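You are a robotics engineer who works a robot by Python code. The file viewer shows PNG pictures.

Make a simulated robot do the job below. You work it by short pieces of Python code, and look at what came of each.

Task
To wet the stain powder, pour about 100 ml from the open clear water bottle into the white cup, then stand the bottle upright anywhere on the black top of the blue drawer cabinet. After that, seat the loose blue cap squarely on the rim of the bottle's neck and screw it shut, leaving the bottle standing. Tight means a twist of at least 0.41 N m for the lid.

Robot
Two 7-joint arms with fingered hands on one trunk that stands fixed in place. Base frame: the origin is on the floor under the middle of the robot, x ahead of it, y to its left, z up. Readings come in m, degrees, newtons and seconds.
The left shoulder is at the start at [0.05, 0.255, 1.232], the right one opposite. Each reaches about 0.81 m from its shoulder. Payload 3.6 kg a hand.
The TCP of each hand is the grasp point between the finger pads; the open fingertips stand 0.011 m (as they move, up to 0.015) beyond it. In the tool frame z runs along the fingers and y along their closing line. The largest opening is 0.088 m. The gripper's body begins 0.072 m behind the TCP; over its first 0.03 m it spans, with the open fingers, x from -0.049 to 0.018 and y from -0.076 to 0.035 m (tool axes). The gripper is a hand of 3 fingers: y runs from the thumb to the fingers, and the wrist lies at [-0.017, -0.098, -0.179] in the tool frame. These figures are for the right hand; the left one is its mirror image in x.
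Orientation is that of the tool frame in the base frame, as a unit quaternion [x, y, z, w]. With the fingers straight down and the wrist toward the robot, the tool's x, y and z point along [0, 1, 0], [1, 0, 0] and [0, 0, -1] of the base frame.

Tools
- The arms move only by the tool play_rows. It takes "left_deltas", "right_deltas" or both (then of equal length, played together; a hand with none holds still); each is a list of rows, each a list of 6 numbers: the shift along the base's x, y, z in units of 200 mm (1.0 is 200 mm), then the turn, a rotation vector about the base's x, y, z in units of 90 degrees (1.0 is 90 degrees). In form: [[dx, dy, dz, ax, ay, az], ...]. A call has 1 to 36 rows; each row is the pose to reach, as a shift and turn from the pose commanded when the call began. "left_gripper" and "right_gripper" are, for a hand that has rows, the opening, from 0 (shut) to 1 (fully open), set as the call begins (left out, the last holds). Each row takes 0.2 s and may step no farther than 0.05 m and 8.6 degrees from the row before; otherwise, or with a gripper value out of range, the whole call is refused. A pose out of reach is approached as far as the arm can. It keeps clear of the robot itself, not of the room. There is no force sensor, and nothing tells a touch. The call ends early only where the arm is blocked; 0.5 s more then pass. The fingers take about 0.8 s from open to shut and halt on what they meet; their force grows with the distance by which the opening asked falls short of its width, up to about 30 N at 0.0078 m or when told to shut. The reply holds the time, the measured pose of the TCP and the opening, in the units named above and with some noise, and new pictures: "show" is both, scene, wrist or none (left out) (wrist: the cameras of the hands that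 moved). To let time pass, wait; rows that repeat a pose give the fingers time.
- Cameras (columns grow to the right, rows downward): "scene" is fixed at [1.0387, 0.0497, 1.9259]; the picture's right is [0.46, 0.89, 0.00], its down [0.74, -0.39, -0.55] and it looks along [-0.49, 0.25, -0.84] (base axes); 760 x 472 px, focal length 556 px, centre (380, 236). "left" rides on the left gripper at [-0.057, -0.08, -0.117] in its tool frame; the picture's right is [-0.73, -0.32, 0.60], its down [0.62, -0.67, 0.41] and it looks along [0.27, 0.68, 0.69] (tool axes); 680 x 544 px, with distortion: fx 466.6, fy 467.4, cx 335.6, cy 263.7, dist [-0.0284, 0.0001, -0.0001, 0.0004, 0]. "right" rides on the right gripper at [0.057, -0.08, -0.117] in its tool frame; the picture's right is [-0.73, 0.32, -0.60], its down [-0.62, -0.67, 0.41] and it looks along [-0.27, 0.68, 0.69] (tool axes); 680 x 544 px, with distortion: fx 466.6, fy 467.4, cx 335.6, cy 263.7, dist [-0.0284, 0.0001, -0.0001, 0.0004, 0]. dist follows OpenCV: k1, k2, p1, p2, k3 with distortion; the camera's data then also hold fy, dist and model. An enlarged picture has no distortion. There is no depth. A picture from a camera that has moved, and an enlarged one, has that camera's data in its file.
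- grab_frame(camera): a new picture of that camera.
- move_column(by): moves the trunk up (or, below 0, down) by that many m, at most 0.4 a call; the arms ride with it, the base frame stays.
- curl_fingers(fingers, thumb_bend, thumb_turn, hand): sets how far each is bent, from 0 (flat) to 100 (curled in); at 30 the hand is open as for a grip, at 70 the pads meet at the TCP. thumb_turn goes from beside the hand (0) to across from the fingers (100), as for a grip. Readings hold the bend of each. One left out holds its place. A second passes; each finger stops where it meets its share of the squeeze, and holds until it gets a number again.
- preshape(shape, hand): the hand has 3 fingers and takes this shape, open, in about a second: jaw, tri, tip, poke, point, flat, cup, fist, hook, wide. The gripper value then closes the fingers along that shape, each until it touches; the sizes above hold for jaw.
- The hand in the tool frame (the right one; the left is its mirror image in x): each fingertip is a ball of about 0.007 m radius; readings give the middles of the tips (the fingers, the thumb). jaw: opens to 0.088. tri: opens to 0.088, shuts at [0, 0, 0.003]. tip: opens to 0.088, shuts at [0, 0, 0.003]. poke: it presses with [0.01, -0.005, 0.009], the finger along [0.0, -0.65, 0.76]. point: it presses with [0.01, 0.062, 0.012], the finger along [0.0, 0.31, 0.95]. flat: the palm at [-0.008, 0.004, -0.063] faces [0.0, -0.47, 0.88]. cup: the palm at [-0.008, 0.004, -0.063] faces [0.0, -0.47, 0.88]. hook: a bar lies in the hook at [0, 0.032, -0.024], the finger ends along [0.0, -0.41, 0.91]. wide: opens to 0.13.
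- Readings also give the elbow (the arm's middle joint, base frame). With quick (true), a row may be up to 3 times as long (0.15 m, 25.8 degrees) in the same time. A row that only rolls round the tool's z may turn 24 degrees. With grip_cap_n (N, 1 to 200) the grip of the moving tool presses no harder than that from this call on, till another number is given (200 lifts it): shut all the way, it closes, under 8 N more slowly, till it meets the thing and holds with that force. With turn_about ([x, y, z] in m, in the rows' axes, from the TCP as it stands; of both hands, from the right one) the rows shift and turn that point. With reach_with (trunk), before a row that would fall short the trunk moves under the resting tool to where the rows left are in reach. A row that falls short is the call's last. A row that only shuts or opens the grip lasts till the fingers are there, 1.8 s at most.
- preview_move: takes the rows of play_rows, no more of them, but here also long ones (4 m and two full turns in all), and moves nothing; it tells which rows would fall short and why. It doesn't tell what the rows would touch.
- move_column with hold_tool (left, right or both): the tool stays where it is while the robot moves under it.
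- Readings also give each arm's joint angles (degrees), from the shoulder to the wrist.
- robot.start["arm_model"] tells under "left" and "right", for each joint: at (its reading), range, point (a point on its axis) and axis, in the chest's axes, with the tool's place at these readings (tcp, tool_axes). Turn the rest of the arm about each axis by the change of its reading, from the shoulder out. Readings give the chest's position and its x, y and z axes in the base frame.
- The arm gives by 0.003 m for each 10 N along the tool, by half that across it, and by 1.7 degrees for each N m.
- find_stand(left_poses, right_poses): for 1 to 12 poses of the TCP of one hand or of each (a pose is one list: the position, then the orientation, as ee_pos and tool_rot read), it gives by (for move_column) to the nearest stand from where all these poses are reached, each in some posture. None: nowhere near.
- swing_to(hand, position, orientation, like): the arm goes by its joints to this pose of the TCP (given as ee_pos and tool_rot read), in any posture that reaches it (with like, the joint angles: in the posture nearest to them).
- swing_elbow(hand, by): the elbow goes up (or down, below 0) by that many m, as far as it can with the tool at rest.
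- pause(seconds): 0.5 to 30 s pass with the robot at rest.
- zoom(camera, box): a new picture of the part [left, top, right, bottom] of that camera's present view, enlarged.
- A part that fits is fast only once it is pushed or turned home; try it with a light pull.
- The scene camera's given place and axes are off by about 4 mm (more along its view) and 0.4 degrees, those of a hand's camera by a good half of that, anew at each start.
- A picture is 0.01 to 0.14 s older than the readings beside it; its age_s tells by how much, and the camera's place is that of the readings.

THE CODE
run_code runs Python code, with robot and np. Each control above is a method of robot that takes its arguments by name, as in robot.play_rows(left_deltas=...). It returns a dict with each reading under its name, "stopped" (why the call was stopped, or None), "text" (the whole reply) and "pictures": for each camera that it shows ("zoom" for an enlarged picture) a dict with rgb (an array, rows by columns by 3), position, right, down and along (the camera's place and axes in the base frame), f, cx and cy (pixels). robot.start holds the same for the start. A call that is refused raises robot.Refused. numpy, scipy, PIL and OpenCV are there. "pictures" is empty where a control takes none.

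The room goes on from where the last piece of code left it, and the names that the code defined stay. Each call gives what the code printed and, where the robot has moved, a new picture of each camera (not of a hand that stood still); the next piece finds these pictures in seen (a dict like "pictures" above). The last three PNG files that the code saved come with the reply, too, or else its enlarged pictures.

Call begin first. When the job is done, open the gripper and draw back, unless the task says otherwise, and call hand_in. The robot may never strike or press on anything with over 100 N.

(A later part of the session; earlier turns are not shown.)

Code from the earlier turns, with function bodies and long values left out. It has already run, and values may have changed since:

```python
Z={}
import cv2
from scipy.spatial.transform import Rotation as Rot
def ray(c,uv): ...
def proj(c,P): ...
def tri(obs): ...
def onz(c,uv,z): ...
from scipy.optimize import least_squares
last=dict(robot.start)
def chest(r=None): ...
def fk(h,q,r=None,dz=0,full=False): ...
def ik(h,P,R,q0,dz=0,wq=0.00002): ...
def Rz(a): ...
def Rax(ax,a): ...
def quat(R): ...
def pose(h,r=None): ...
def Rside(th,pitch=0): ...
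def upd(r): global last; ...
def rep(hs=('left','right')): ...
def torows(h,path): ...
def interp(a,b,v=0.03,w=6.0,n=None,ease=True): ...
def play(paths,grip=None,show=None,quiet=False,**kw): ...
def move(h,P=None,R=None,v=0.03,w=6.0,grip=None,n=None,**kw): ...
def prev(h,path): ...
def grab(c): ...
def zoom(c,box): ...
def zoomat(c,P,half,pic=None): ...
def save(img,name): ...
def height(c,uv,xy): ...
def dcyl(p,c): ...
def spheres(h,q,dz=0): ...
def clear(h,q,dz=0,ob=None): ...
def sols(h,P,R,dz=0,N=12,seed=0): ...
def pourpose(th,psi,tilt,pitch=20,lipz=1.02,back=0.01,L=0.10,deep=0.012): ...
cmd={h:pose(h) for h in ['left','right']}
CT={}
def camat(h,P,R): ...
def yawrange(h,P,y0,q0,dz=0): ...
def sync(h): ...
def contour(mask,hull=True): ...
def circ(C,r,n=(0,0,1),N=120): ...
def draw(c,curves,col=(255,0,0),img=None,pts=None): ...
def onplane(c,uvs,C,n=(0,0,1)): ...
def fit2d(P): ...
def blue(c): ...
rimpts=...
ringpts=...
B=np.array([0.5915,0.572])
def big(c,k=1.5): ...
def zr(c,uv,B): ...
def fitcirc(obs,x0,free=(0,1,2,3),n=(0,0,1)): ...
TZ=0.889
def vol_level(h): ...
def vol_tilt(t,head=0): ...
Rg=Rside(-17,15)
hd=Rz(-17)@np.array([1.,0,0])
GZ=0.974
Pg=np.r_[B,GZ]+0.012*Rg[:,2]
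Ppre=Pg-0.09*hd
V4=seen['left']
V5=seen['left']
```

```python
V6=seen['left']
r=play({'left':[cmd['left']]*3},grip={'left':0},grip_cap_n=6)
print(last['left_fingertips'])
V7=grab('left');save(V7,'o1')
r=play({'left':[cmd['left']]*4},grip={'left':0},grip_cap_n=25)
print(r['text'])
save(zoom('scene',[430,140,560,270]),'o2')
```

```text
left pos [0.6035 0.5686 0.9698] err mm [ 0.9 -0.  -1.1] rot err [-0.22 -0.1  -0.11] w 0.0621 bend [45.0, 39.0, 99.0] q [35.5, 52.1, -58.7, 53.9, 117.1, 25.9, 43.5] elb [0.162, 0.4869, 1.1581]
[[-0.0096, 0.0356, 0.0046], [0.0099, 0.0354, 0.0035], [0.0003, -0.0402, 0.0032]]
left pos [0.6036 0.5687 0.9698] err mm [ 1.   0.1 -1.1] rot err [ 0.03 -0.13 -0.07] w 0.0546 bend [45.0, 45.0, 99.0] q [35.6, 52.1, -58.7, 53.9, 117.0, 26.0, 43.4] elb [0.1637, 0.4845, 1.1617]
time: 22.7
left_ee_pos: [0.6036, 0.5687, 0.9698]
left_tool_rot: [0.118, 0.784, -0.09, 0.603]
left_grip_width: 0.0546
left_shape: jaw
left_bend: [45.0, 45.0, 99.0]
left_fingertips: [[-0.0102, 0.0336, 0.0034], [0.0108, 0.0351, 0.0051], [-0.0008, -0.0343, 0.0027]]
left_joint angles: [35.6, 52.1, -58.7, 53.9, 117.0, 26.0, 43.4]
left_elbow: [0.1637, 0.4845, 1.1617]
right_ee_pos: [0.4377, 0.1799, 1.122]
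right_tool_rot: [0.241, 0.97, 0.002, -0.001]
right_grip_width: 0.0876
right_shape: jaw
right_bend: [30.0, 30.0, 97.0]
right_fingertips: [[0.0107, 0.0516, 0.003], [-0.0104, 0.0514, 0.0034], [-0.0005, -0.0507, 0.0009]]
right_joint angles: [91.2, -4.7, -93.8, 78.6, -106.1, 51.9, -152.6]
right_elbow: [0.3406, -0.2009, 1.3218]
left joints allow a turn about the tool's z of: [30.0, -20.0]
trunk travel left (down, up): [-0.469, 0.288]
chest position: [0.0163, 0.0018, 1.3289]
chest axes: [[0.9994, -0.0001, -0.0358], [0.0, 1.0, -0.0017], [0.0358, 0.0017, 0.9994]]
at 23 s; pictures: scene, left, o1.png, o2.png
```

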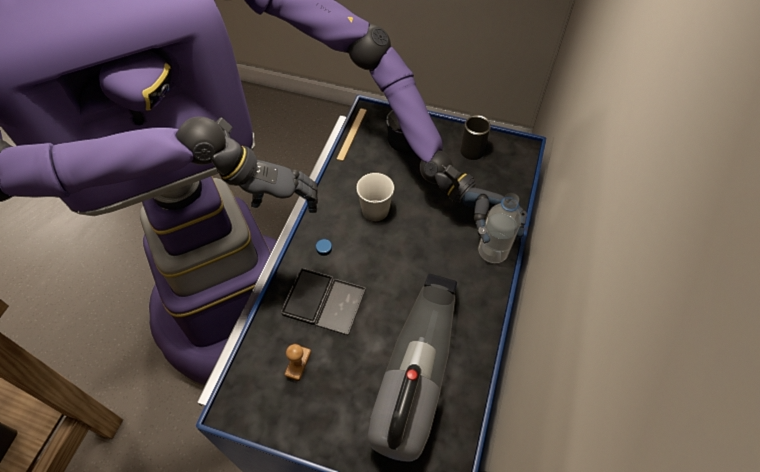

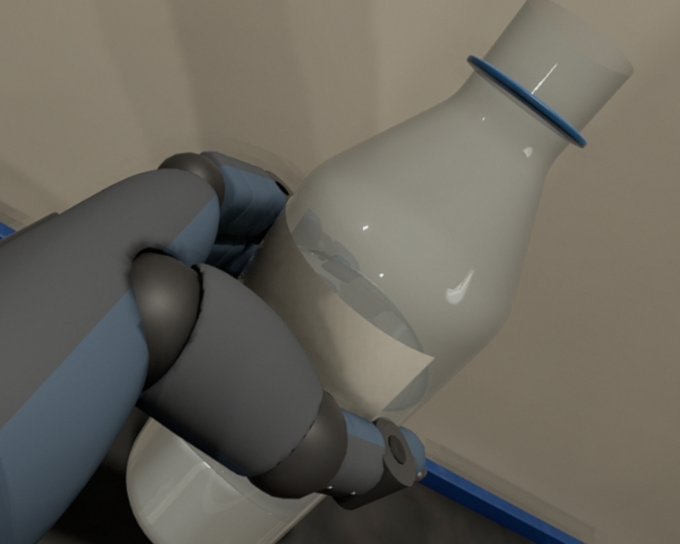

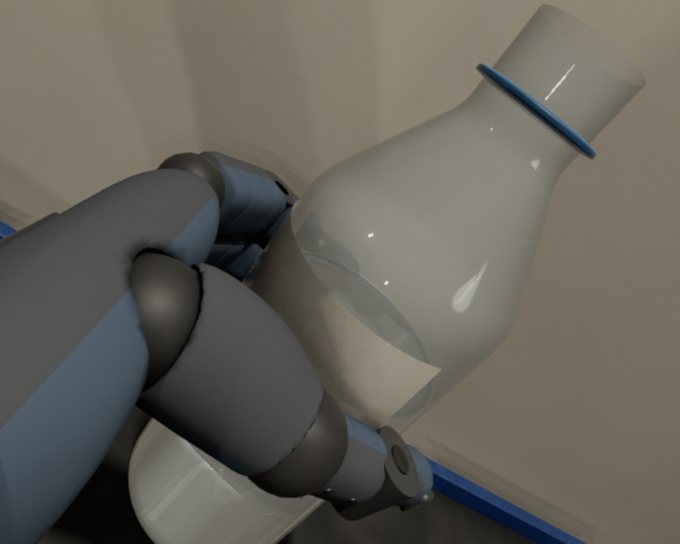

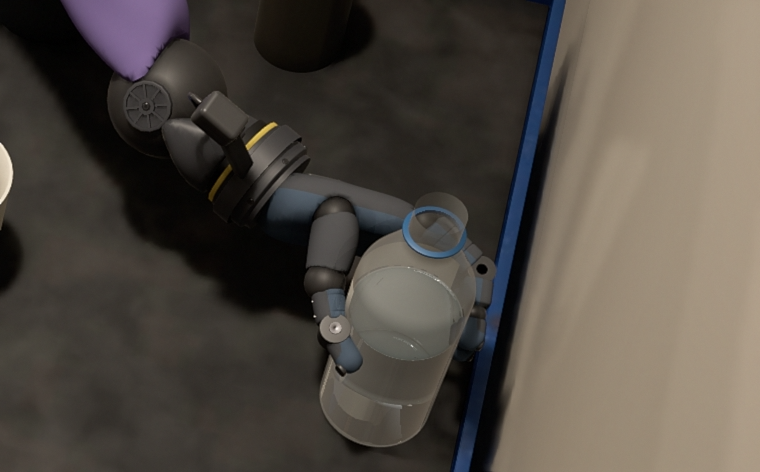

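```python
V8=seen['left']
def ringpx(c,box=None):
    a=c['rgb'].astype(int);m=(a[...,2]-a[...,0]>22)&(a[...,2]>50)
    if box is not None:
        mm=np.zeros_like(m);mm[box[1]:box[3],box[0]:box[2]]=1;m&=mm
    y,x=np.nonzero(m);return round(x.mean(),1),round(y.mean(),1),len(x)
RB=(420,0,680,220)
print(ringpx(V6,RB),ringpx(V7,RB),ringpx(V8,RB))
move('left',cmd['left'][0]+[-0.003,-0.003,0.025],v=0.008)
print(ringpx(grab('left'),RB),last['left_fingertips'])
move('left',cmd['left'][0]+[-0.05,-0.05,0.06],v=0.015)
print(ringpx(grab('left'),RB),last['left_fingertips'])
```

```text
(np.float64(536.9), np.float64(106.2), 1207) (np.float64(540.6), np.float64(109.3), 1065) (np.float64(531.3), np.float64(99.0), 1033)
left pos [0.5998 0.565  0.9949] err mm [ 0.2 -0.6 -1. ] rot err [-0.29 -0.09 -0.02] w 0.0484 bend [46.0, 50.0, 99.0] q [35.0, 57.0, -58.5, 63.0, 128.4, 27.7, 33.2] elb [0.1499, 0.5042, 1.1756]
(np.float64(490.7), np.float64(79.1), 1116) [[-0.0102, 0.0336, 0.0034], [0.0108, 0.0351, 0.0051], [-0.0012, -0.0303, 0.0023]]
left pos [0.5499 0.5148 1.057 ] err mm [ 0.3 -0.8  1.1] rot err [-0.13 -0.11 -0.05] w 0.0475 bend [46.0, 50.0, 99.0] q [31.1, 71.7, -60.0, 94.3, 148.2, 43.5, 17.6] elb [0.1045, 0.5433, 1.2295]
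(np.float64(486.6), np.float64(76.4), 1229) [[-0.01, 0.033, 0.0035], [0.0095, 0.0329, 0.0043], [-0.0016, -0.0306, 0.001]]
at 27 s; pictures: scene, left
```

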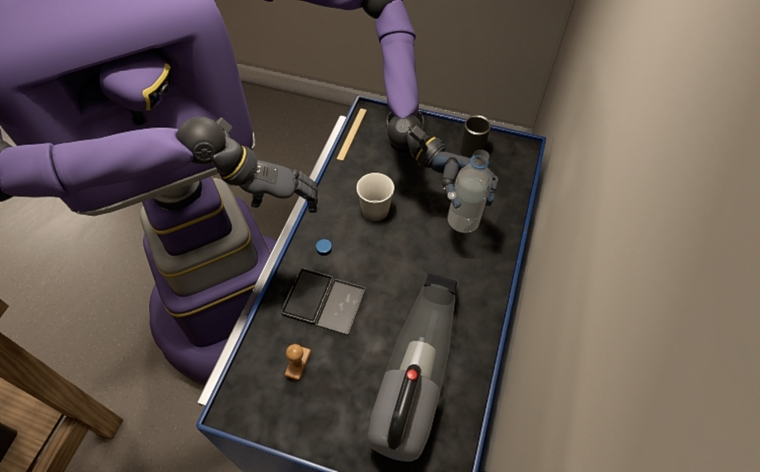

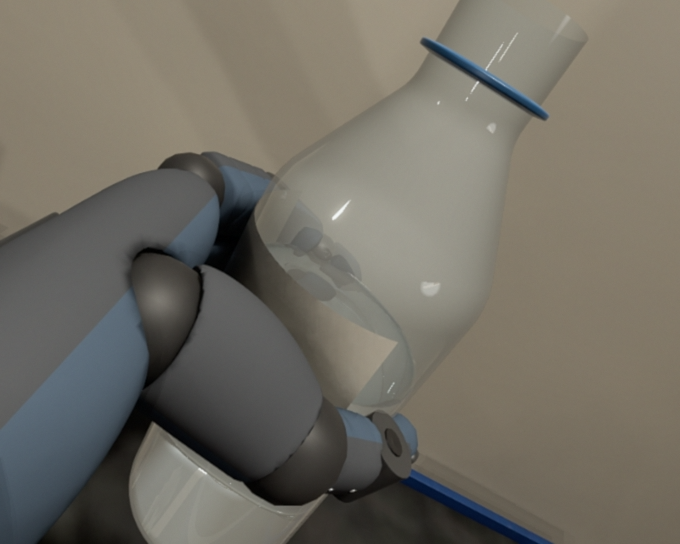

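```python
upd(robot.pause(seconds=2))
V9=grab('left');print(ringpx(V9,(380,0,680,220)),last['left_fingertips'],last['left_grip_width'],last['left_bend'])
Z['s9']=zoom('scene',[400,130,540,245]);save(Z['s9'],'o1')
VR9=grab('right');save(VR9,'o2')
save(big(V9),'o3')
```

```text
(np.float64(486.4), np.float64(76.4), 1279) [[-0.01, 0.033, 0.0035], [0.0095, 0.0329, 0.0043], [-0.0016, -0.0306, 0.001]] 0.0475 [46.0, 50.0, 99.0]
at 29 s; pictures: scene, o1.png, o2.png, o3.png
```

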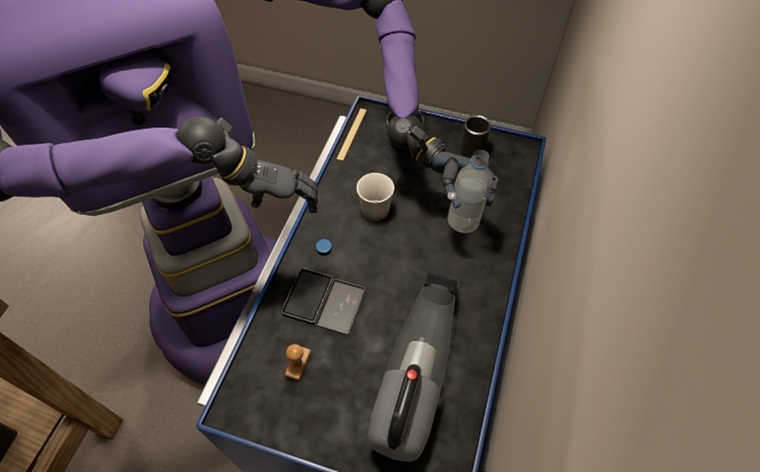

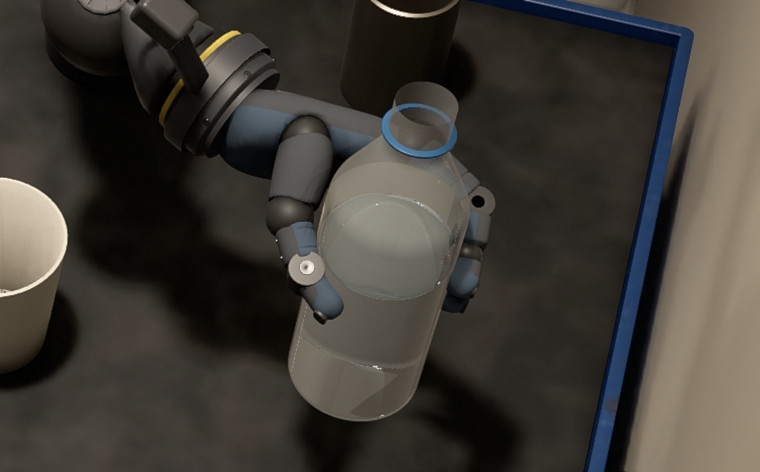

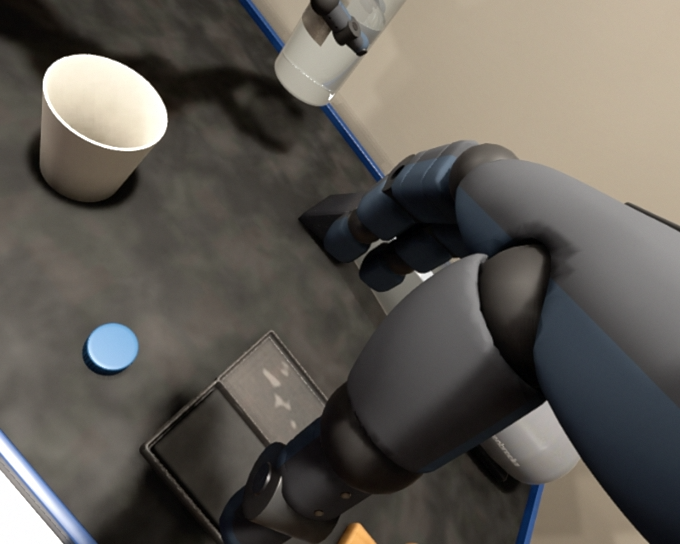

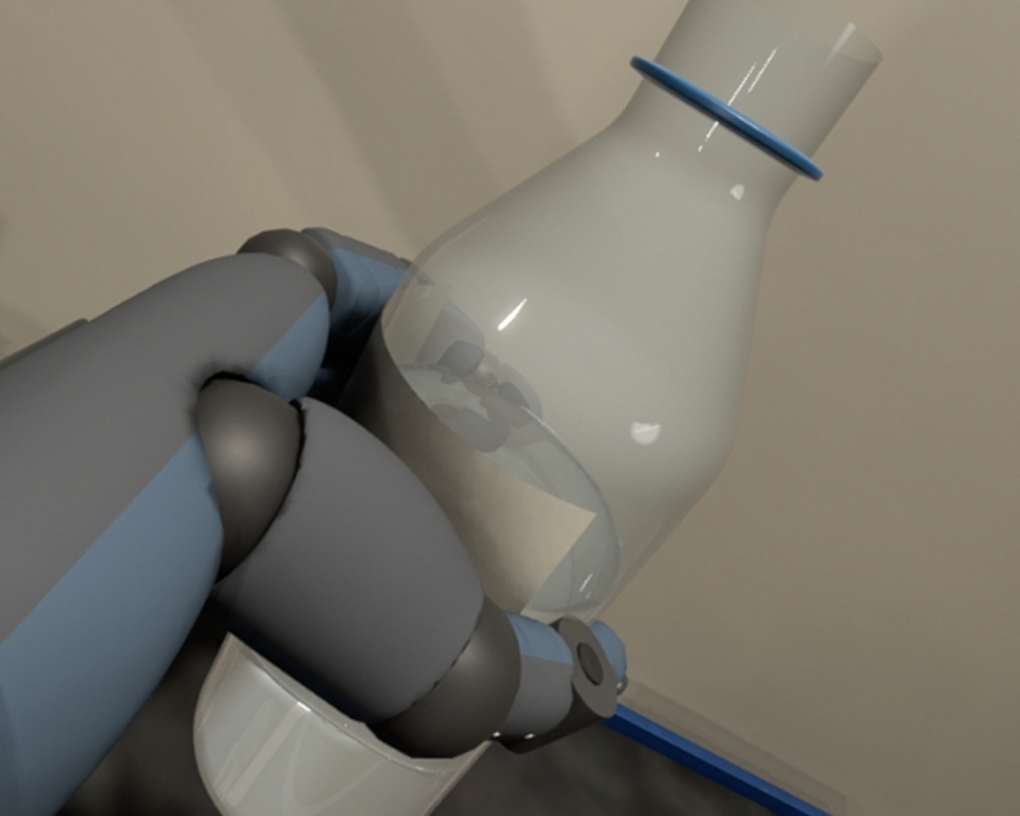

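```python
def corr(c,x):
    d=dict(c);R=Rot.from_rotvec(x[3:6]).as_matrix();d['position']=np.array(c['position'])+x[:3]
    for k in ['right','down','along']: d[k]=R@np.array(c[k])
    return d
m=blue(Z['cup']);m[:330]=0;m[:,:170]=0;cappts=contour(m)[::20]
def fcal(x):
    res=list(x[:3]/0.004)+list(x[3:]/np.radians(0.4))
    for c,p,C,r in [(Z['cup'],rimpts['cup'],[0.377,0.3929,0.974],0.040),(Z['cup'],cappts,[0.4186,0.246,0.904],0.0167),(Z['bot'],ringpts['bot'],[0.590,0.5715,1.062],0.017)]:
        P=onplane(corr(c,x),p,C);res+=list((np.linalg.norm(P-C,axis=1)-r)/0.001*np.sqrt(3/len(p)))
    return np.array(res)
s=least_squares(fcal,np.zeros(6),x_scale=0.001);SC=s.x;print(SC[:3],np.degrees(SC[3:]),np.round(s.fun[6:],1))
def scn(c): return corr(c,SC)
# outer profile (z, r)
PROF=np.array([(0,0),(0,0.029),(0.001,0.0308),(0.004,0.0322),(0.008,0.0325),(0.123,0.0325),(0.129,0.0318),(0.135,0.0296),(0.152,0.0200),(0.162,0.0148),(0.167,0.0138),(0.189,0.0138),(0.189,0)])
RINGZ=0.173
def sd2(z,r,prof):
    p=np.c_[z,r];a=prof[:-1];b=prof[1:];ab=b-a
    t=np.clip(((p[:,None]-a)*ab).sum(2)/(ab*ab).sum(1),0,1)
    d=np.linalg.norm(p[:,None]-a-t[...,None]*ab,axis=2).min(1)
    ins=(z>prof[0,0])&(z<prof[-1,0])&(r<np.interp(z,prof[1:-1,0],prof[1:-1,1]))
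    return np.where(ins,-d,d)
def rayres(o,d,O,a,kind,prof=None):
    t0=(O+0.095*a-o)@d;t=t0+np.linspace(-0.12,0.12,481)
    P=o+t[:,None]*d-O;z=P@a;r=np.linalg.norm(P-z[:,None]*a,axis=1)
    if kind=='ring': return np.hypot(z-RINGZ,r-0.016).min()-0.0011
    if kind=='ringout': return np.hypot(z-RINGZ,np.maximum(r-0.016,0)).min()-0.0011 if False else (np.where(r<0.016,np.abs(z-RINGZ)+0*r,np.hypot(z-RINGZ,r-0.016))).min()-0.0011
    return sd2(z,r,PROF if prof is None else prof).min()
def fitbottle(obs,O0,a0,verbose=True):
    a0=np.array(a0,float);u=np.cross(a0,[0.2,0.3,0.9] if abs(a0[2])<0.7 else [1,0,0]);u/=np.linalg.norm(u);v=np.cross(a0,u)
    rays=[(ray(c,uv),k) for c,pts,k in obs for uv in pts]
    def un(x):
        a=a0+x[3]*10*u+x[4]*10*v;a/=np.linalg.norm(a)
        return O0+0.1*a0+x[:3]-0.1*a,a
    def f(x):
        O,a=un(x);return np.array([rayres(o,d,O,a,k) for (o,d),k in rays])*1000
    s=least_squares(f,np.zeros(5),x_scale=0.001,diff_step=None,loss='soft_l1',f_scale=0.5,jac='3-point')
    if verbose: print('res mm',np.round(s.fun,1))
    return un(s.x)
def bcurves(O,a): return [circ(O+z*a,r,a) for z,r in [(0.002,0.0315),(0.123,0.0325),(RINGZ,0.017),(0.189,0.0138)]]
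sil6=[(515,32),(470,97),(455,107),(400,130),(345,157),(315,178),(615,110),(565,165),(550,192),(535,255),(520,305),(505,338),(480,358),(128,480),(140,520),(300,524)]
O6,a6=fitbottle([(V6,sil6,'s'),(V6,[(475,63),(593,154)],'ring'),(scn(Z['bot']),[(281,315),(296,255),(320,178),(479,190),(450,285),(415,368),(360,393),(300,368)],'s'),(scn(Z['bot']),ringpts['bot'],'ring')],np.r_[B,TZ],[0,0,1]);print(O6,a6)
sil9=np.array([(672,28),(625,110),(600,130),(500,185),(440,232),(405,272),(850,100),(785,195),(768,230),(750,350),(735,440),(705,490),(650,555),(620,592),(193,735),(205,785),(228,636),(450,790),(880,58)])/1.5
P,R=pose('left')
O9,a9=fitbottle([(V9,sil9,'s'),(V9,np.array([(630,60),(822,178)])/1.5,'ring'),(scn(Z['s9']),[(289,360),(298,315),(330,178),(470,200),(440,315),(417,392),(358,421),(305,400)],'s'),(scn(Z['s9']),[(382,127),(410,103),(457,135),(425,158)],'ring'),(VR9,[(275,68),(290,35),(345,83),(318,105),(285,90),(400,8)],'s')],P-0.02*R[:,2]-[0,0,0.085],[0,0,1])
print(O9,a9,'in tool',R.T@(O9-P),R.T@a9,np.degrees(np.arccos(a9[2])))
save(draw(big(V9),bcurves(O9,a9)),'o1');save(draw(big(scn(Z['s9'])),bcurves(O9,a9)),'o2')
```

```text
[-0.002   0.0026 -0.0022] [ 0.4782 -0.3895  0.1436] [ 0.5  0.1  0.4 -0.2 -0.3 -0.8 -0.4  0.2 -0.2 -0.3 -0.  -0.  -0.1 -0.  -0.1 -0.2 -0.4 -0.3 -0.4  0.4  0.7  0.5  0.3]
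res mm [-0.1 -1.5 -1.1 -0.2 -0.6 -0.3 -0.2 -0.1 -0.4  0.2 -0.2  0.4 -0.6 -0.1 -0.8  0.6  0.9  0.8  0.2  1.2  0.5  1.1  1.1 -0.1 -4.5 -4.5  2.6  0.1 -0.2  0.4  0.4
  2.3]
[0.5949 0.5696 0.8882] [-0.0108  0.0024  0.9999]
res mm [-1.  -1.7 -1.4 -0.3 -1.5 -1.7 -0.4 -0.  -0.4 -0.2  0.1 -0.3 -0.1  0.2 -2.8 -3.1 -2.6  1.  -0.5  1.8  1.5  0.4  0.9  1.7  2.3  0.6  0.8 -2.4 -1.3 -0.4  1.9
  1.5 -0.   0.5  2.3 -0.5 -3.  -0.2 -1.3]
[0.5394 0.5141 0.9728] [-0.0563  0.0711  0.9959] in tool [ 0.0837 -0.0033  0.0119] [-0.9438  0.0471 -0.3272] 5.203141775163453
at 29 s; pictures: o1.png, o2.png
```

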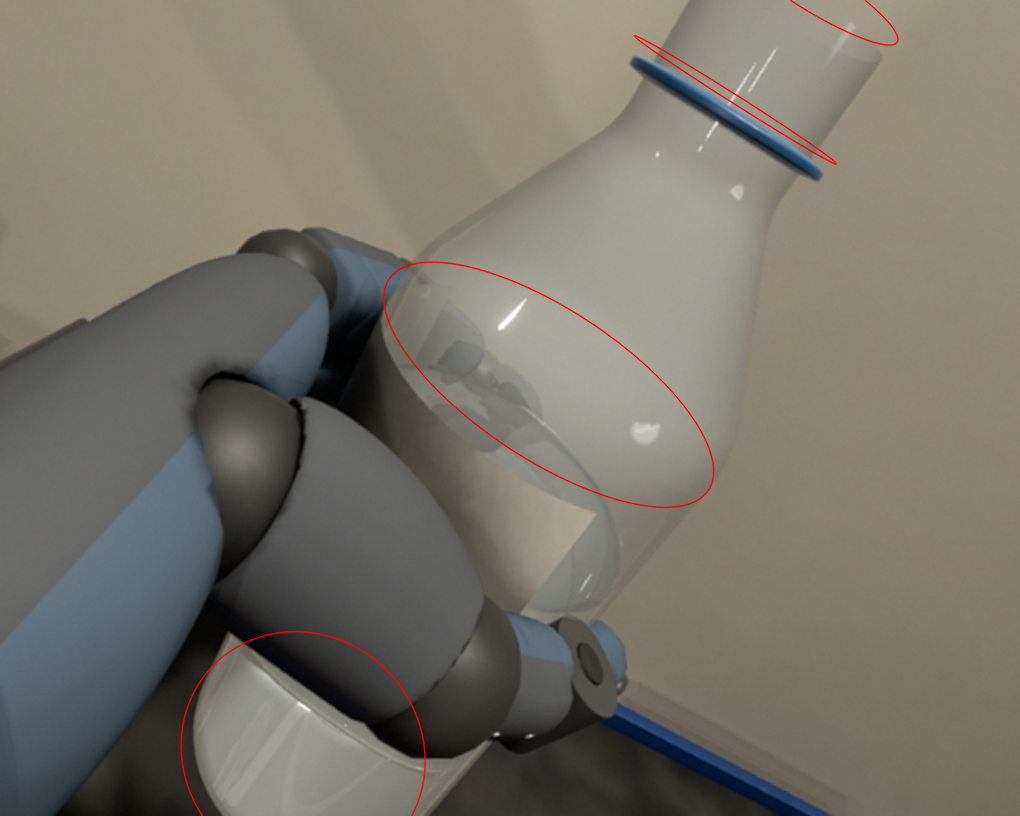

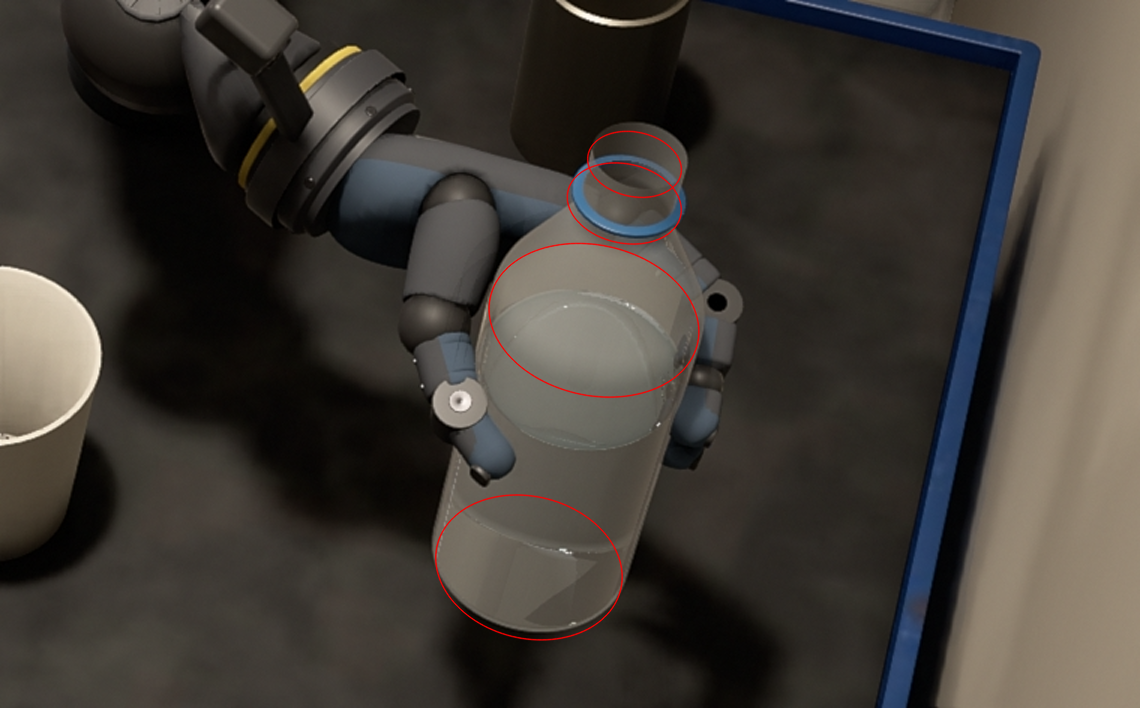

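```python
P,R=pose('left')
at=R.T@(a9-[-0.008,0.002,0]);at/=np.linalg.norm(at)
Mt=R.T@(O9+0.189*a9-P)+np.array([0.001,0,0])   # mouth centre in tool
print(at,Mt)
cupc=np.array([0.377,0.393]);RIMZ=0.974
obst=[(0.216,0.558,0.05,0.962),(0.325,0.69,0.036,0.98),(0.377,0.393,0.041,0.975)]
def align(a,b):
    v=np.cross(a,b);s=np.linalg.norm(v)
    return np.eye(3) if s<1e-9 else Rot.from_rotvec(v/s*np.arctan2(s,a@b)).as_matrix()
def Rup(th):
    R0=Rside(th,19);return align(R0@at,np.array([0,0,1.]))@R0
TH,PSI=-70,-108
def pp(tilt,back=None,lz=None,side=0):
    if back is None: back=np.interp(tilt,[0,30,60,72,90],[0.12,0.08,0.03,0.013,0.013])
    if lz is None: lz=np.interp(tilt,[0,30,60,72,80,90],[1.15,1.12,1.035,1.002,0.996,0.994])
    d=Rz(PSI)@np.array([1.,0,0]);ax=np.cross([0,0,1],d);Rt=Rax(ax,tilt);R=Rt@Rup(TH)
    lip=np.r_[cupc,lz]-back*d+side*ax
    return lip-Rt@(0.0138*d)-R@Mt,R
def bclear(P,R):
    a=R@at;O=P+R@Mt-0.189*a
    pts=np.vstack([circ(O+z*a,np.interp(z,PROF[1:-1,0],PROF[1:-1,1]),a,24) for z in np.linspace(0.004,0.189,30)])
    return round(min(dcyl(p,c) for p in pts for c in obst),3),round(pts[:,2].min()-TZ,3)
q=np.array(last['left_joint angles'])
for t in [0,15,30,45,60,66,72,80,88]:
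    P1,R1=pp(t);q,e=ik('left',P1,R1,q)
    print(t,P1,round(e,4),np.round(q),clear('left',q),bclear(P1,R1))
print(prev('left',[pp(t) for t in [0,15,30,45,60,72,80,90]]))
```

```text
[-0.9464  0.0476 -0.3194] [-0.0937  0.0056 -0.0499]
0 [0.4237 0.5037 1.0451] 0.0001 [ 41.  84. -84.  75.  35.  48. 117.] (np.float64(0.06), 'fore1') (np.float64(0.06), np.float64(0.076))
15 [0.4259 0.5105 1.0336] 0.0 [ 40.  85. -83.  78.  37.  43. 101.] (np.float64(0.068), 'fore1') (np.float64(0.08), np.float64(0.063))
30 [0.4276 0.5156 1.0291] 0.0 [ 40.  88. -82.  83.  42.  36.  82.] (np.float64(0.078), 'hand1') (np.float64(0.088), np.float64(0.062))
45 [0.4266 0.5125 1.0032] 0.0 [ 37.  87. -82.  87.  56.  33.  53.] (np.float64(0.067), 'thumb2') (np.float64(0.064), np.float64(0.045))
60 [0.424  0.5046 0.9823] 0.0 [ 34.  86. -82.  91.  74.  32.  20.] (np.float64(0.055), 'fore0') (np.float64(0.035), np.float64(0.038))
66 [0.4229 0.5013 0.9756] 0.0 [ 33.  86. -82.  93.  81.  34.   7.] (np.float64(0.048), 'fore0') (np.float64(0.023), np.float64(0.038))
72 [0.4215 0.497  0.9694] 0.0 [ 32.  85. -82.  95.  88.  36.  -5.] (np.float64(0.04), 'thumbT') (np.float64(0.011), np.float64(0.039))
80 [0.4226 0.5004 0.9775] 0.0 [ 32.  86. -82.  97.  93.  37. -18.] (np.float64(0.047), 'fore0') (np.float64(0.012), np.float64(0.057))
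88 [0.4231 0.5019 0.9905] 0.0 [ 32.  87. -82. 101.  98.  39. -31.] (np.float64(0.056), 'fore0') (np.float64(0.015), np.float64(0.08))
every row is in reach
left fingertips at the last pose, as now bent (base frame): [[0.449, 0.483, 1.008], [0.451, 0.502, 1.014], [0.402, 0.51, 0.974]]
at 29 s; pictures: scene
```

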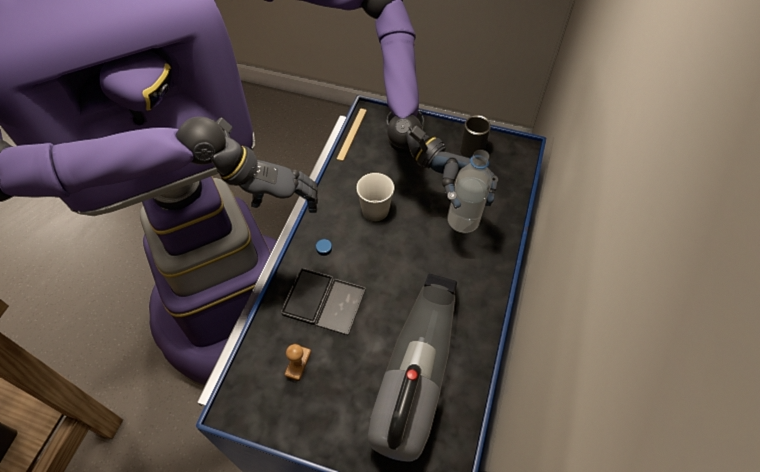

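```python
RB=(380,0,680,220)
P1,R1=pp(0)
move('left',P1+[0.01,0,0.015],R1,v=0.015,w=4)
print(ringpx(grab('left'),RB),last['left_fingertips'])
def tiltpath(t0,t1,step=3.0,**kw):
    n=max(2,int(np.ceil(abs(t1-t0)/step*1.3)));s=np.arange(1,n+1)/n;s=0.4*s+0.6*s*s*(3-2*s)
    return [pp(t0+(t1-t0)*x,**kw) for x in s]
path=[(p+[0,0,0.015],r_) for p,r_ in tiltpath(0,60,3)]
play({'left':path})
upd(robot.pause(seconds=1))
V10=grab('left');print(ringpx(V10,RB),last['left_fingertips'])
Z['s10']=zoom('scene',[330,130,480,240]);save(Z['s10'],'o1')
VR10=grab('right');save(VR10,'o2')
```

```text
left pos [0.4326 0.5035 1.0601] err mm [-1.1 -0.2 -0. ] rot err [0.13 0.23 0.15] w 0.0468 bend [46.0, 50.0, 99.0] q [26.1, 85.4, -64.9, 78.0, 30.1, 45.1, 120.9] elb [0.0635, 0.5644, 1.2842]
(np.float64(485.8), np.float64(76.3), 1438) [[-0.01, 0.033, 0.0035], [0.0095, 0.0329, 0.0043], [-0.0016, -0.0306, 0.001]]
left pos [0.4237 0.5044 0.9965] err mm [-0.3 -0.2 -0.8] rot err [ 0.02 -0.1   0.33] w 0.0469 bend [47.0, 50.0, 99.0] q [19.3, 88.9, -65.9, 94.9, 76.0, 30.8, 18.7] elb [0.0547, 0.5617, 1.3008]
(np.float64(502.5), np.float64(69.7), 1101) [[-0.01, 0.033, 0.0035], [0.0095, 0.0329, 0.0043], [-0.0018, -0.0308, 0.0018]]
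at 39 s; pictures: scene, left, o1.png, o2.png
```

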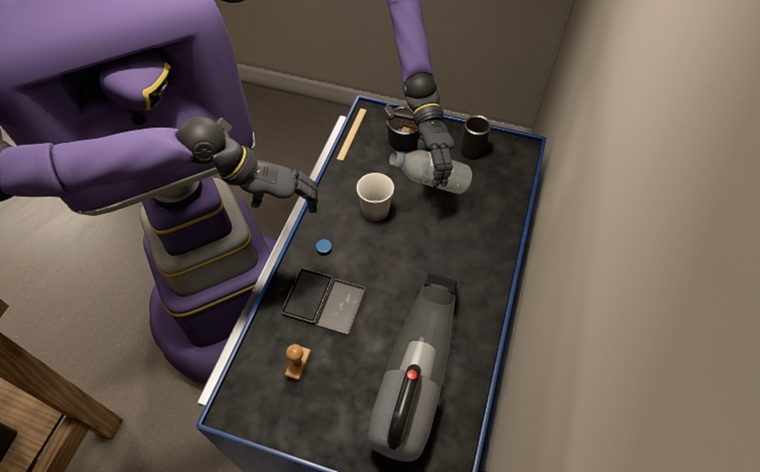

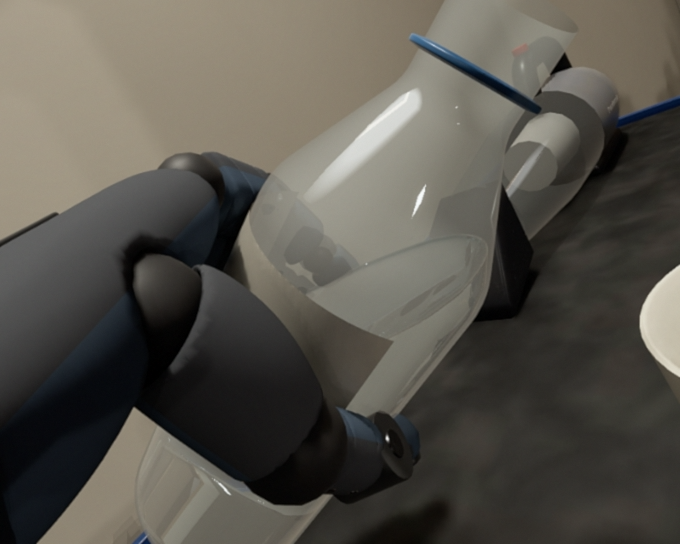

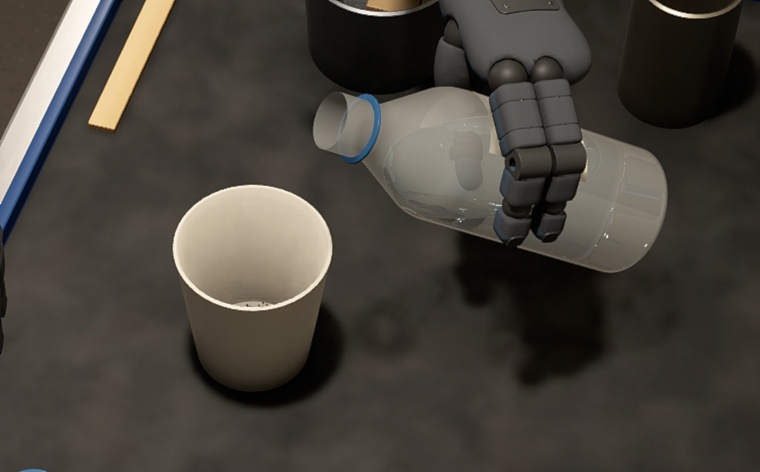

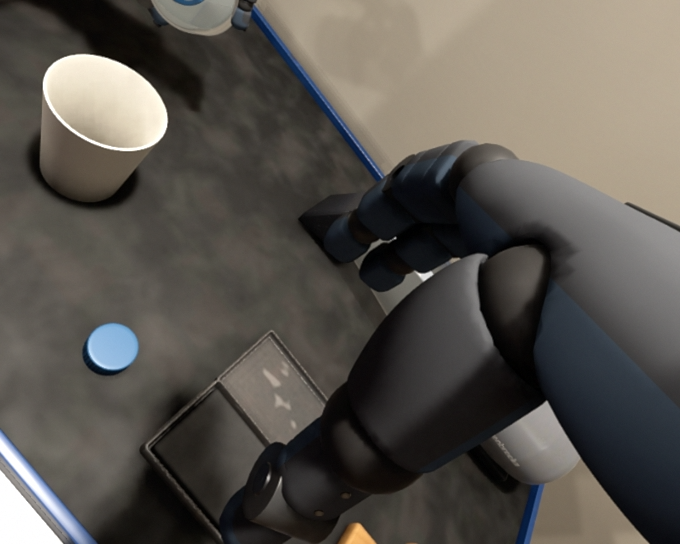

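```python
def lookat(h,campos,target,px,R0):
    c=camat(h,np.zeros(3),R0);_,d=ray(c,px);w=np.array(target)-campos;w/=np.linalg.norm(w)
    R=align(d,w)@R0
    return np.array(campos)-R@CT[h]['position'],R
tg=lookat('right',np.array([0.335,0.16,1.235]),[0.38,0.40,0.985],(170,150),cmd['right'][1])
print(tg[0],prev('right',[tg]))
move('right',*tg)
path=[(p+[0,0,0.015*(1-0.6*i/8)],r_) for i,(p,r_) in enumerate(tiltpath(60,72,1.8))]
play({'left':path})
upd(robot.pause(seconds=1))
V11=grab('left')
Z['s11']=zoom('scene',[340,140,480,230]);save(Z['s11'],'o1')
Z['r11']=zoomat('right',[0.385,0.42,0.985],110);save(Z['r11'],'o2')
```

```text
[0.4165 0.2125 1.1154] every row is in reach
right fingertips at the last pose, as now bent (base frame): [[0.43, 0.262, 1.114], [0.448, 0.254, 1.113], [0.395, 0.166, 1.113]]
right pos [0.4174 0.2135 1.115 ] err mm [ 0.9  1.  -0.4] rot err [-0.21  0.11 -0.04] w 0.0876 bend [30.0, 30.0, 97.0] q [89.0, -9.3, -93.2, 74.5, -104.3, 50.1, -154.8] elb [0.3329, -0.1747, 1.3097]
left pos [0.4205 0.4957 0.9754] err mm [-1.  -1.3  0. ] rot err [-0.17  0.15  0.19] w 0.0469 bend [47.0, 50.0, 99.0] q [17.1, 86.6, -66.4, 97.3, 88.7, 34.1, -6.9] elb [0.0542, 0.5646, 1.2858]
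at 43 s; pictures: scene, right, left, o1.png, o2.png
```

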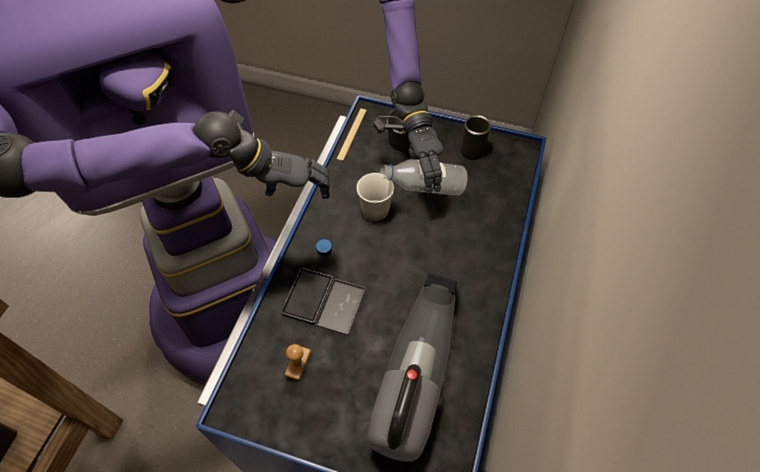

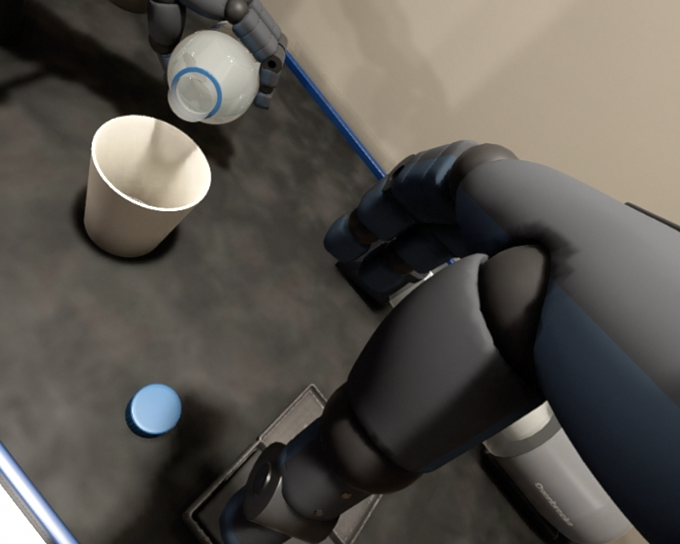

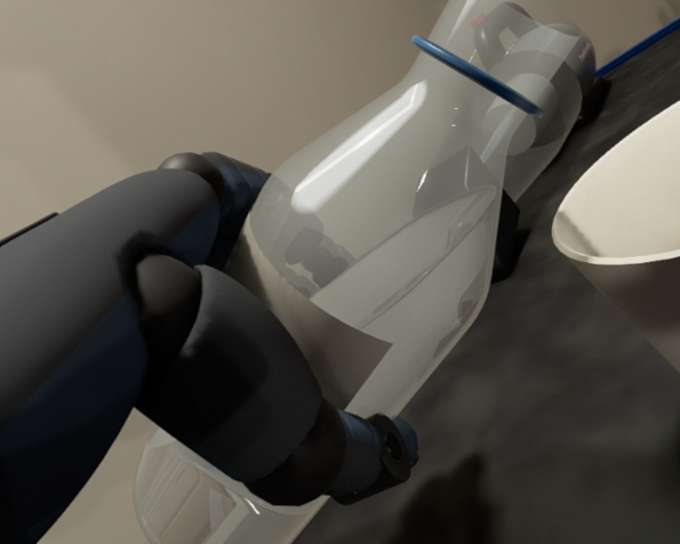

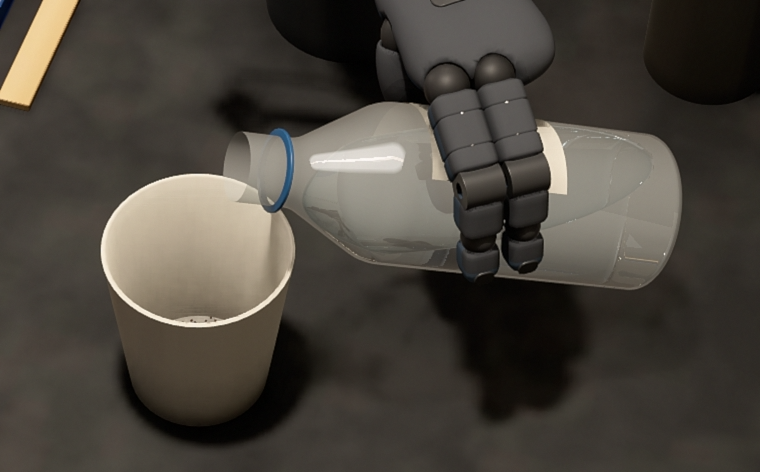

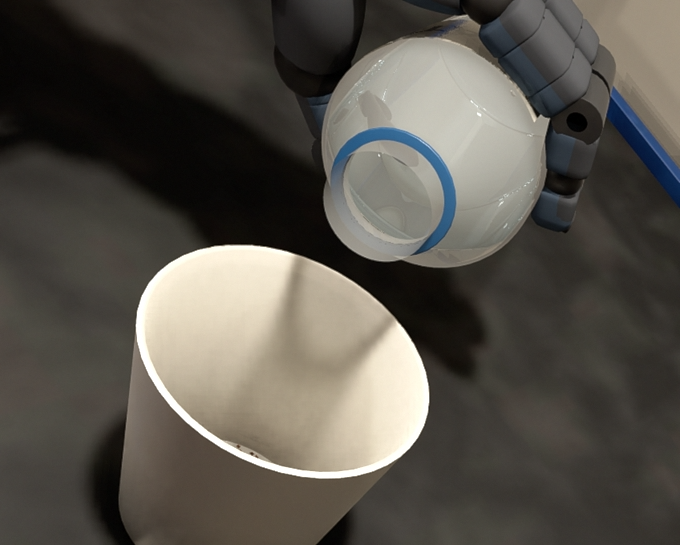

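```python
P,R=pose('left');a0=R@at;O0=P+R@Mt-0.189*a0
s11=scn(Z['s11'])
O,a=fitbottle([(s11,[(400,101),(570,124),(640,132),(681,205),(645,288),(560,281),(400,265),(340,245),(330,123)],'s'),(s11,[(279,128),(294,165),(273,212)],'ring'),
 (Z['r11'],[(385,127),(456,200),(440,155),(345,145),(440,240)],'ring'),(Z['r11'],[(323,205),(345,248),(385,262),(440,267),(520,230),(345,75),(420,38)],'s'),
 (V11,[(413,39),(542,114)],'ring'),(V11,[(410,77),(350,115),(280,165),(490,290),(440,370),(136,500)],'s')],O0,a0)
print('mouth',O+0.189*a,'model',P+R@Mt,'axis',a,a0,'tilt',np.degrees(np.arccos(a[2])),'head',np.degrees(np.arctan2(a[1],a[0])))
print('mouth tri',tri([(s11,(238,168)),(Z['r11'],(377,208))]),'ring',tri([(s11,(276,170)),(Z['r11'],(393,192))]))
for c,p in [(s11,[(195,174),(101,250),(200,327),(295,250),(125,200),(270,305)]),(Z['r11'],[(235,245),(136,325),(210,440),(335,478),(429,395),(350,283)])]:
    print(fit2d(onplane(c,p,[0,0,RIMZ])))
```

```text
res mm [ 1.8  0.6  0.7 -2.4  0.8 -0.3 -0.7 -0.2  1.7  1.2 -0.8 -0.6  0.2  0.3  0.7 -0.5 -0.2  0.3  0.8  0.3  0.4  1.5 -0.  -2.2  0.5  0.1 -1.4  0.1 -0.3 -0.2  0.
 -4.5]
mouth [0.3824 0.4085 1.0232] model [0.3818 0.408  1.0216] axis [-0.2717 -0.8976  0.347 ] [-0.2893 -0.9046  0.3131] tilt 69.6942685210564 head -106.84083109520205
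mouth tri (array([0.3821, 0.4073, 1.0243]), [8.759780316700955e-05, 8.759780316713363e-05]) ring (array([0.3865, 0.4221, 1.0194]), [0.0002751165023603131, 0.000275116502360311])
(array([0.3765, 0.3927]), np.float64(0.04008827654984244), np.float64(0.0003287328990049465))
(array([0.3771, 0.3925]), np.float64(0.03980059270200785), np.float64(0.00037850999828957694))
at 43 s; pictures: none, as the robot has not moved
```

```python
CB=0.894
def cupr(z): return 0.0274+(z-CB)*(0.0382-0.0274)/(RIMZ-CB)
def cupvol(z):
    r0,r1=cupr(CB),cupr(z);return np.pi*(z-CB)*(r0*r0+r0*r1+r1*r1)/3*1e6
def cupz(v):
    zs=np.linspace(CB,RIMZ,200);return float(np.interp(v,[cupvol(z) for z in zs],zs))
print([(v,round(cupz(v),4)) for v in (25,50,75,100,125)])
tilt=72
def tiltto(t,step=0.7,wait=2.0):
    global tilt
    play({'left':tiltpath(tilt,t,step)},quiet=True);tilt=t
    if wait: upd(robot.pause(seconds=wait))
    P,R=pose('left');print('nominal',t,'read tilt',round(np.degrees(np.arccos((R@at)[2])),2),'t',last['time'])
def look():
    s=zoom('scene',[345,160,425,225]);r=zoomat('right',[0.38,0.40,0.975],80)
    save(s,'o1');save(r,'o2');return s,r
tiltto(80)
s,r=look()
```

```text
[(25, 0.9041), (50, 0.9133), (75, 0.9218), (100, 0.9297), (125, 0.9372)]
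nominal 80 read tilt 79.82 t 48.8
at 49 s; pictures: scene, left, o1.png, o2.png
```

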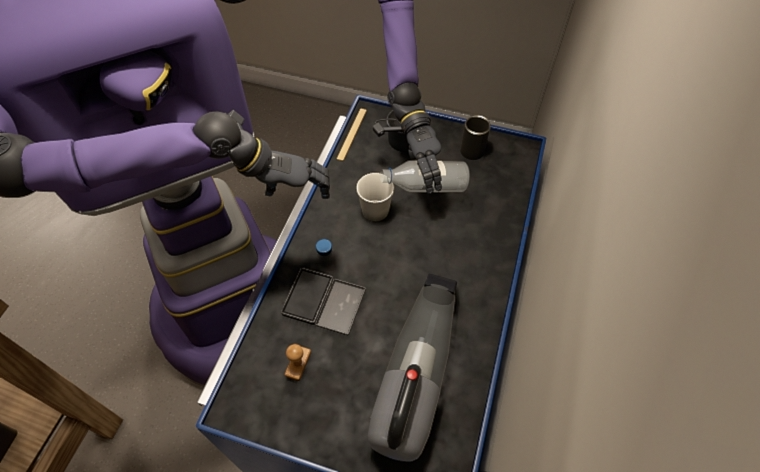

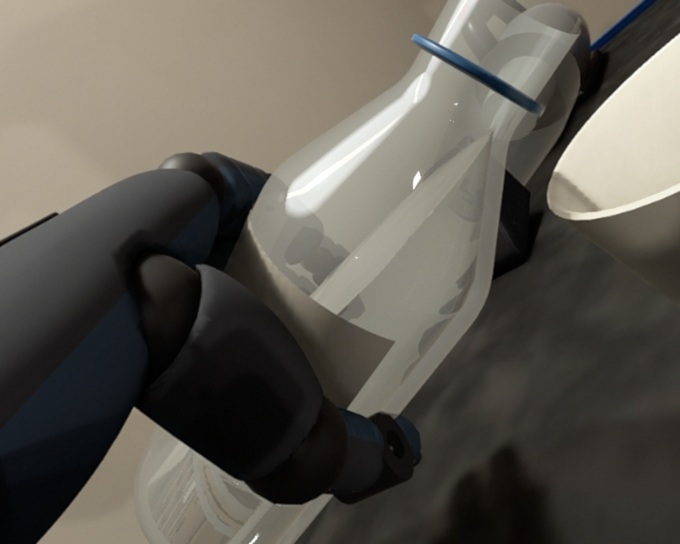

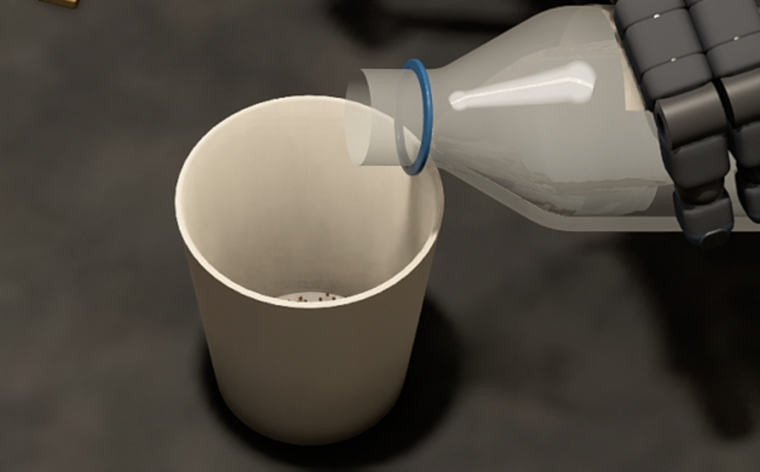

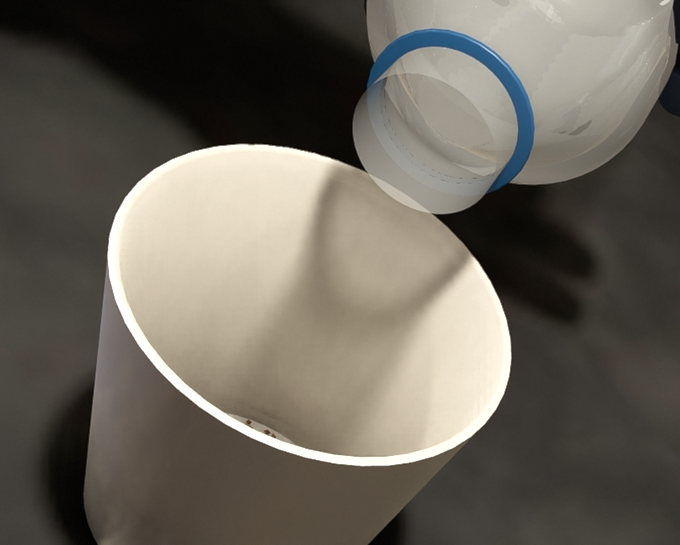

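```python
s_dry,r_dry=s,r
tiltto(82.5,0.5,2.0)
s,r=look()
```

```text
nominal 82.5 read tilt 82.67 t 52.7
at 53 s; pictures: scene, left, o1.png, o2.png
```

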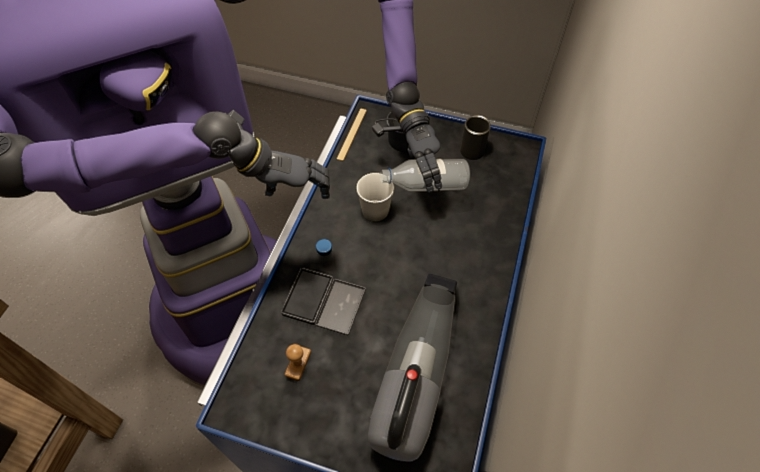

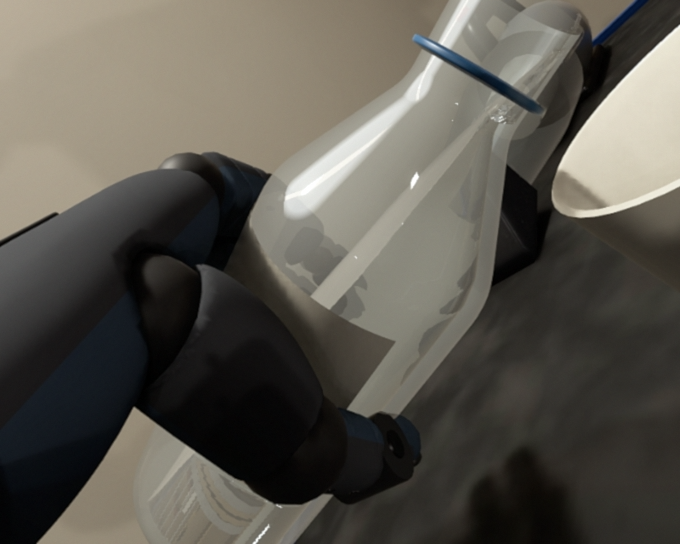

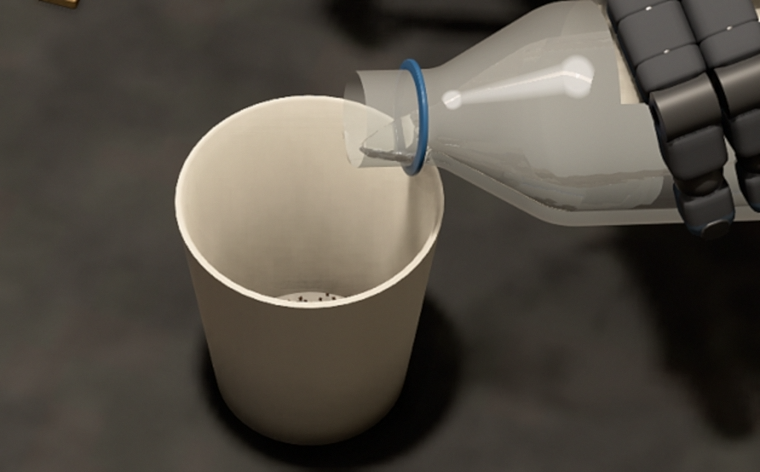

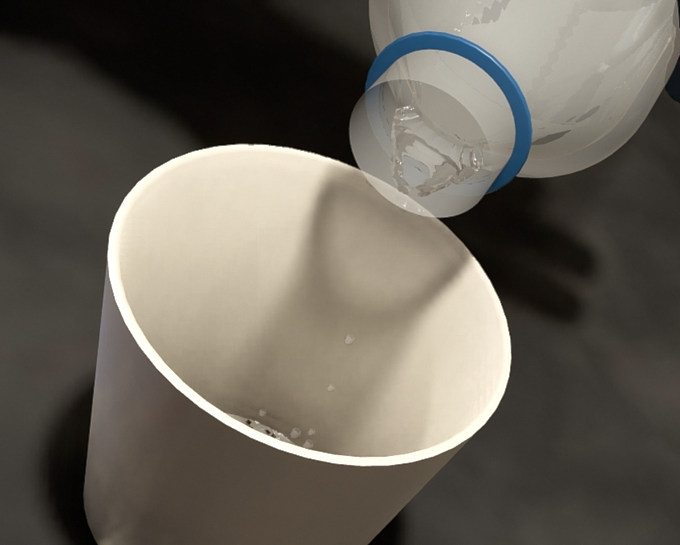

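```python
tiltto(85.5,0.5,0)
mid=zoomat('right',[0.38,0.40,0.975],80);save(mid,'o0')
upd(robot.pause(seconds=5))
s,r=look()
def lv(c,vs=(25,50,75,100)):
    cc=big(c);img=np.ascontiguousarray(cc['rgb'].copy())
    for v in vs:
        z=cupz(v);C=circ([*cupc,z],cupr(z),N=90)
        to=np.array(c['position'])[:2]-cupc;to/=np.linalg.norm(to)
        far=C[((C[:,:2]-cupc)@to)<-0.4*cupr(z)]
        for u in proj(cc,far)[::2]: cv2.circle(img,(int(round(u[0])),int(round(u[1]))),1,(255,0,0) if v!=100 else (0,160,0),-1)
    return img
save(lv(scn(s)),'o1');save(lv(r),'o2')
```

```text
nominal 85.5 read tilt 85.26 t 54.7
at 61 s; pictures: scene, left, o0.png, o1.png, o2.png
```

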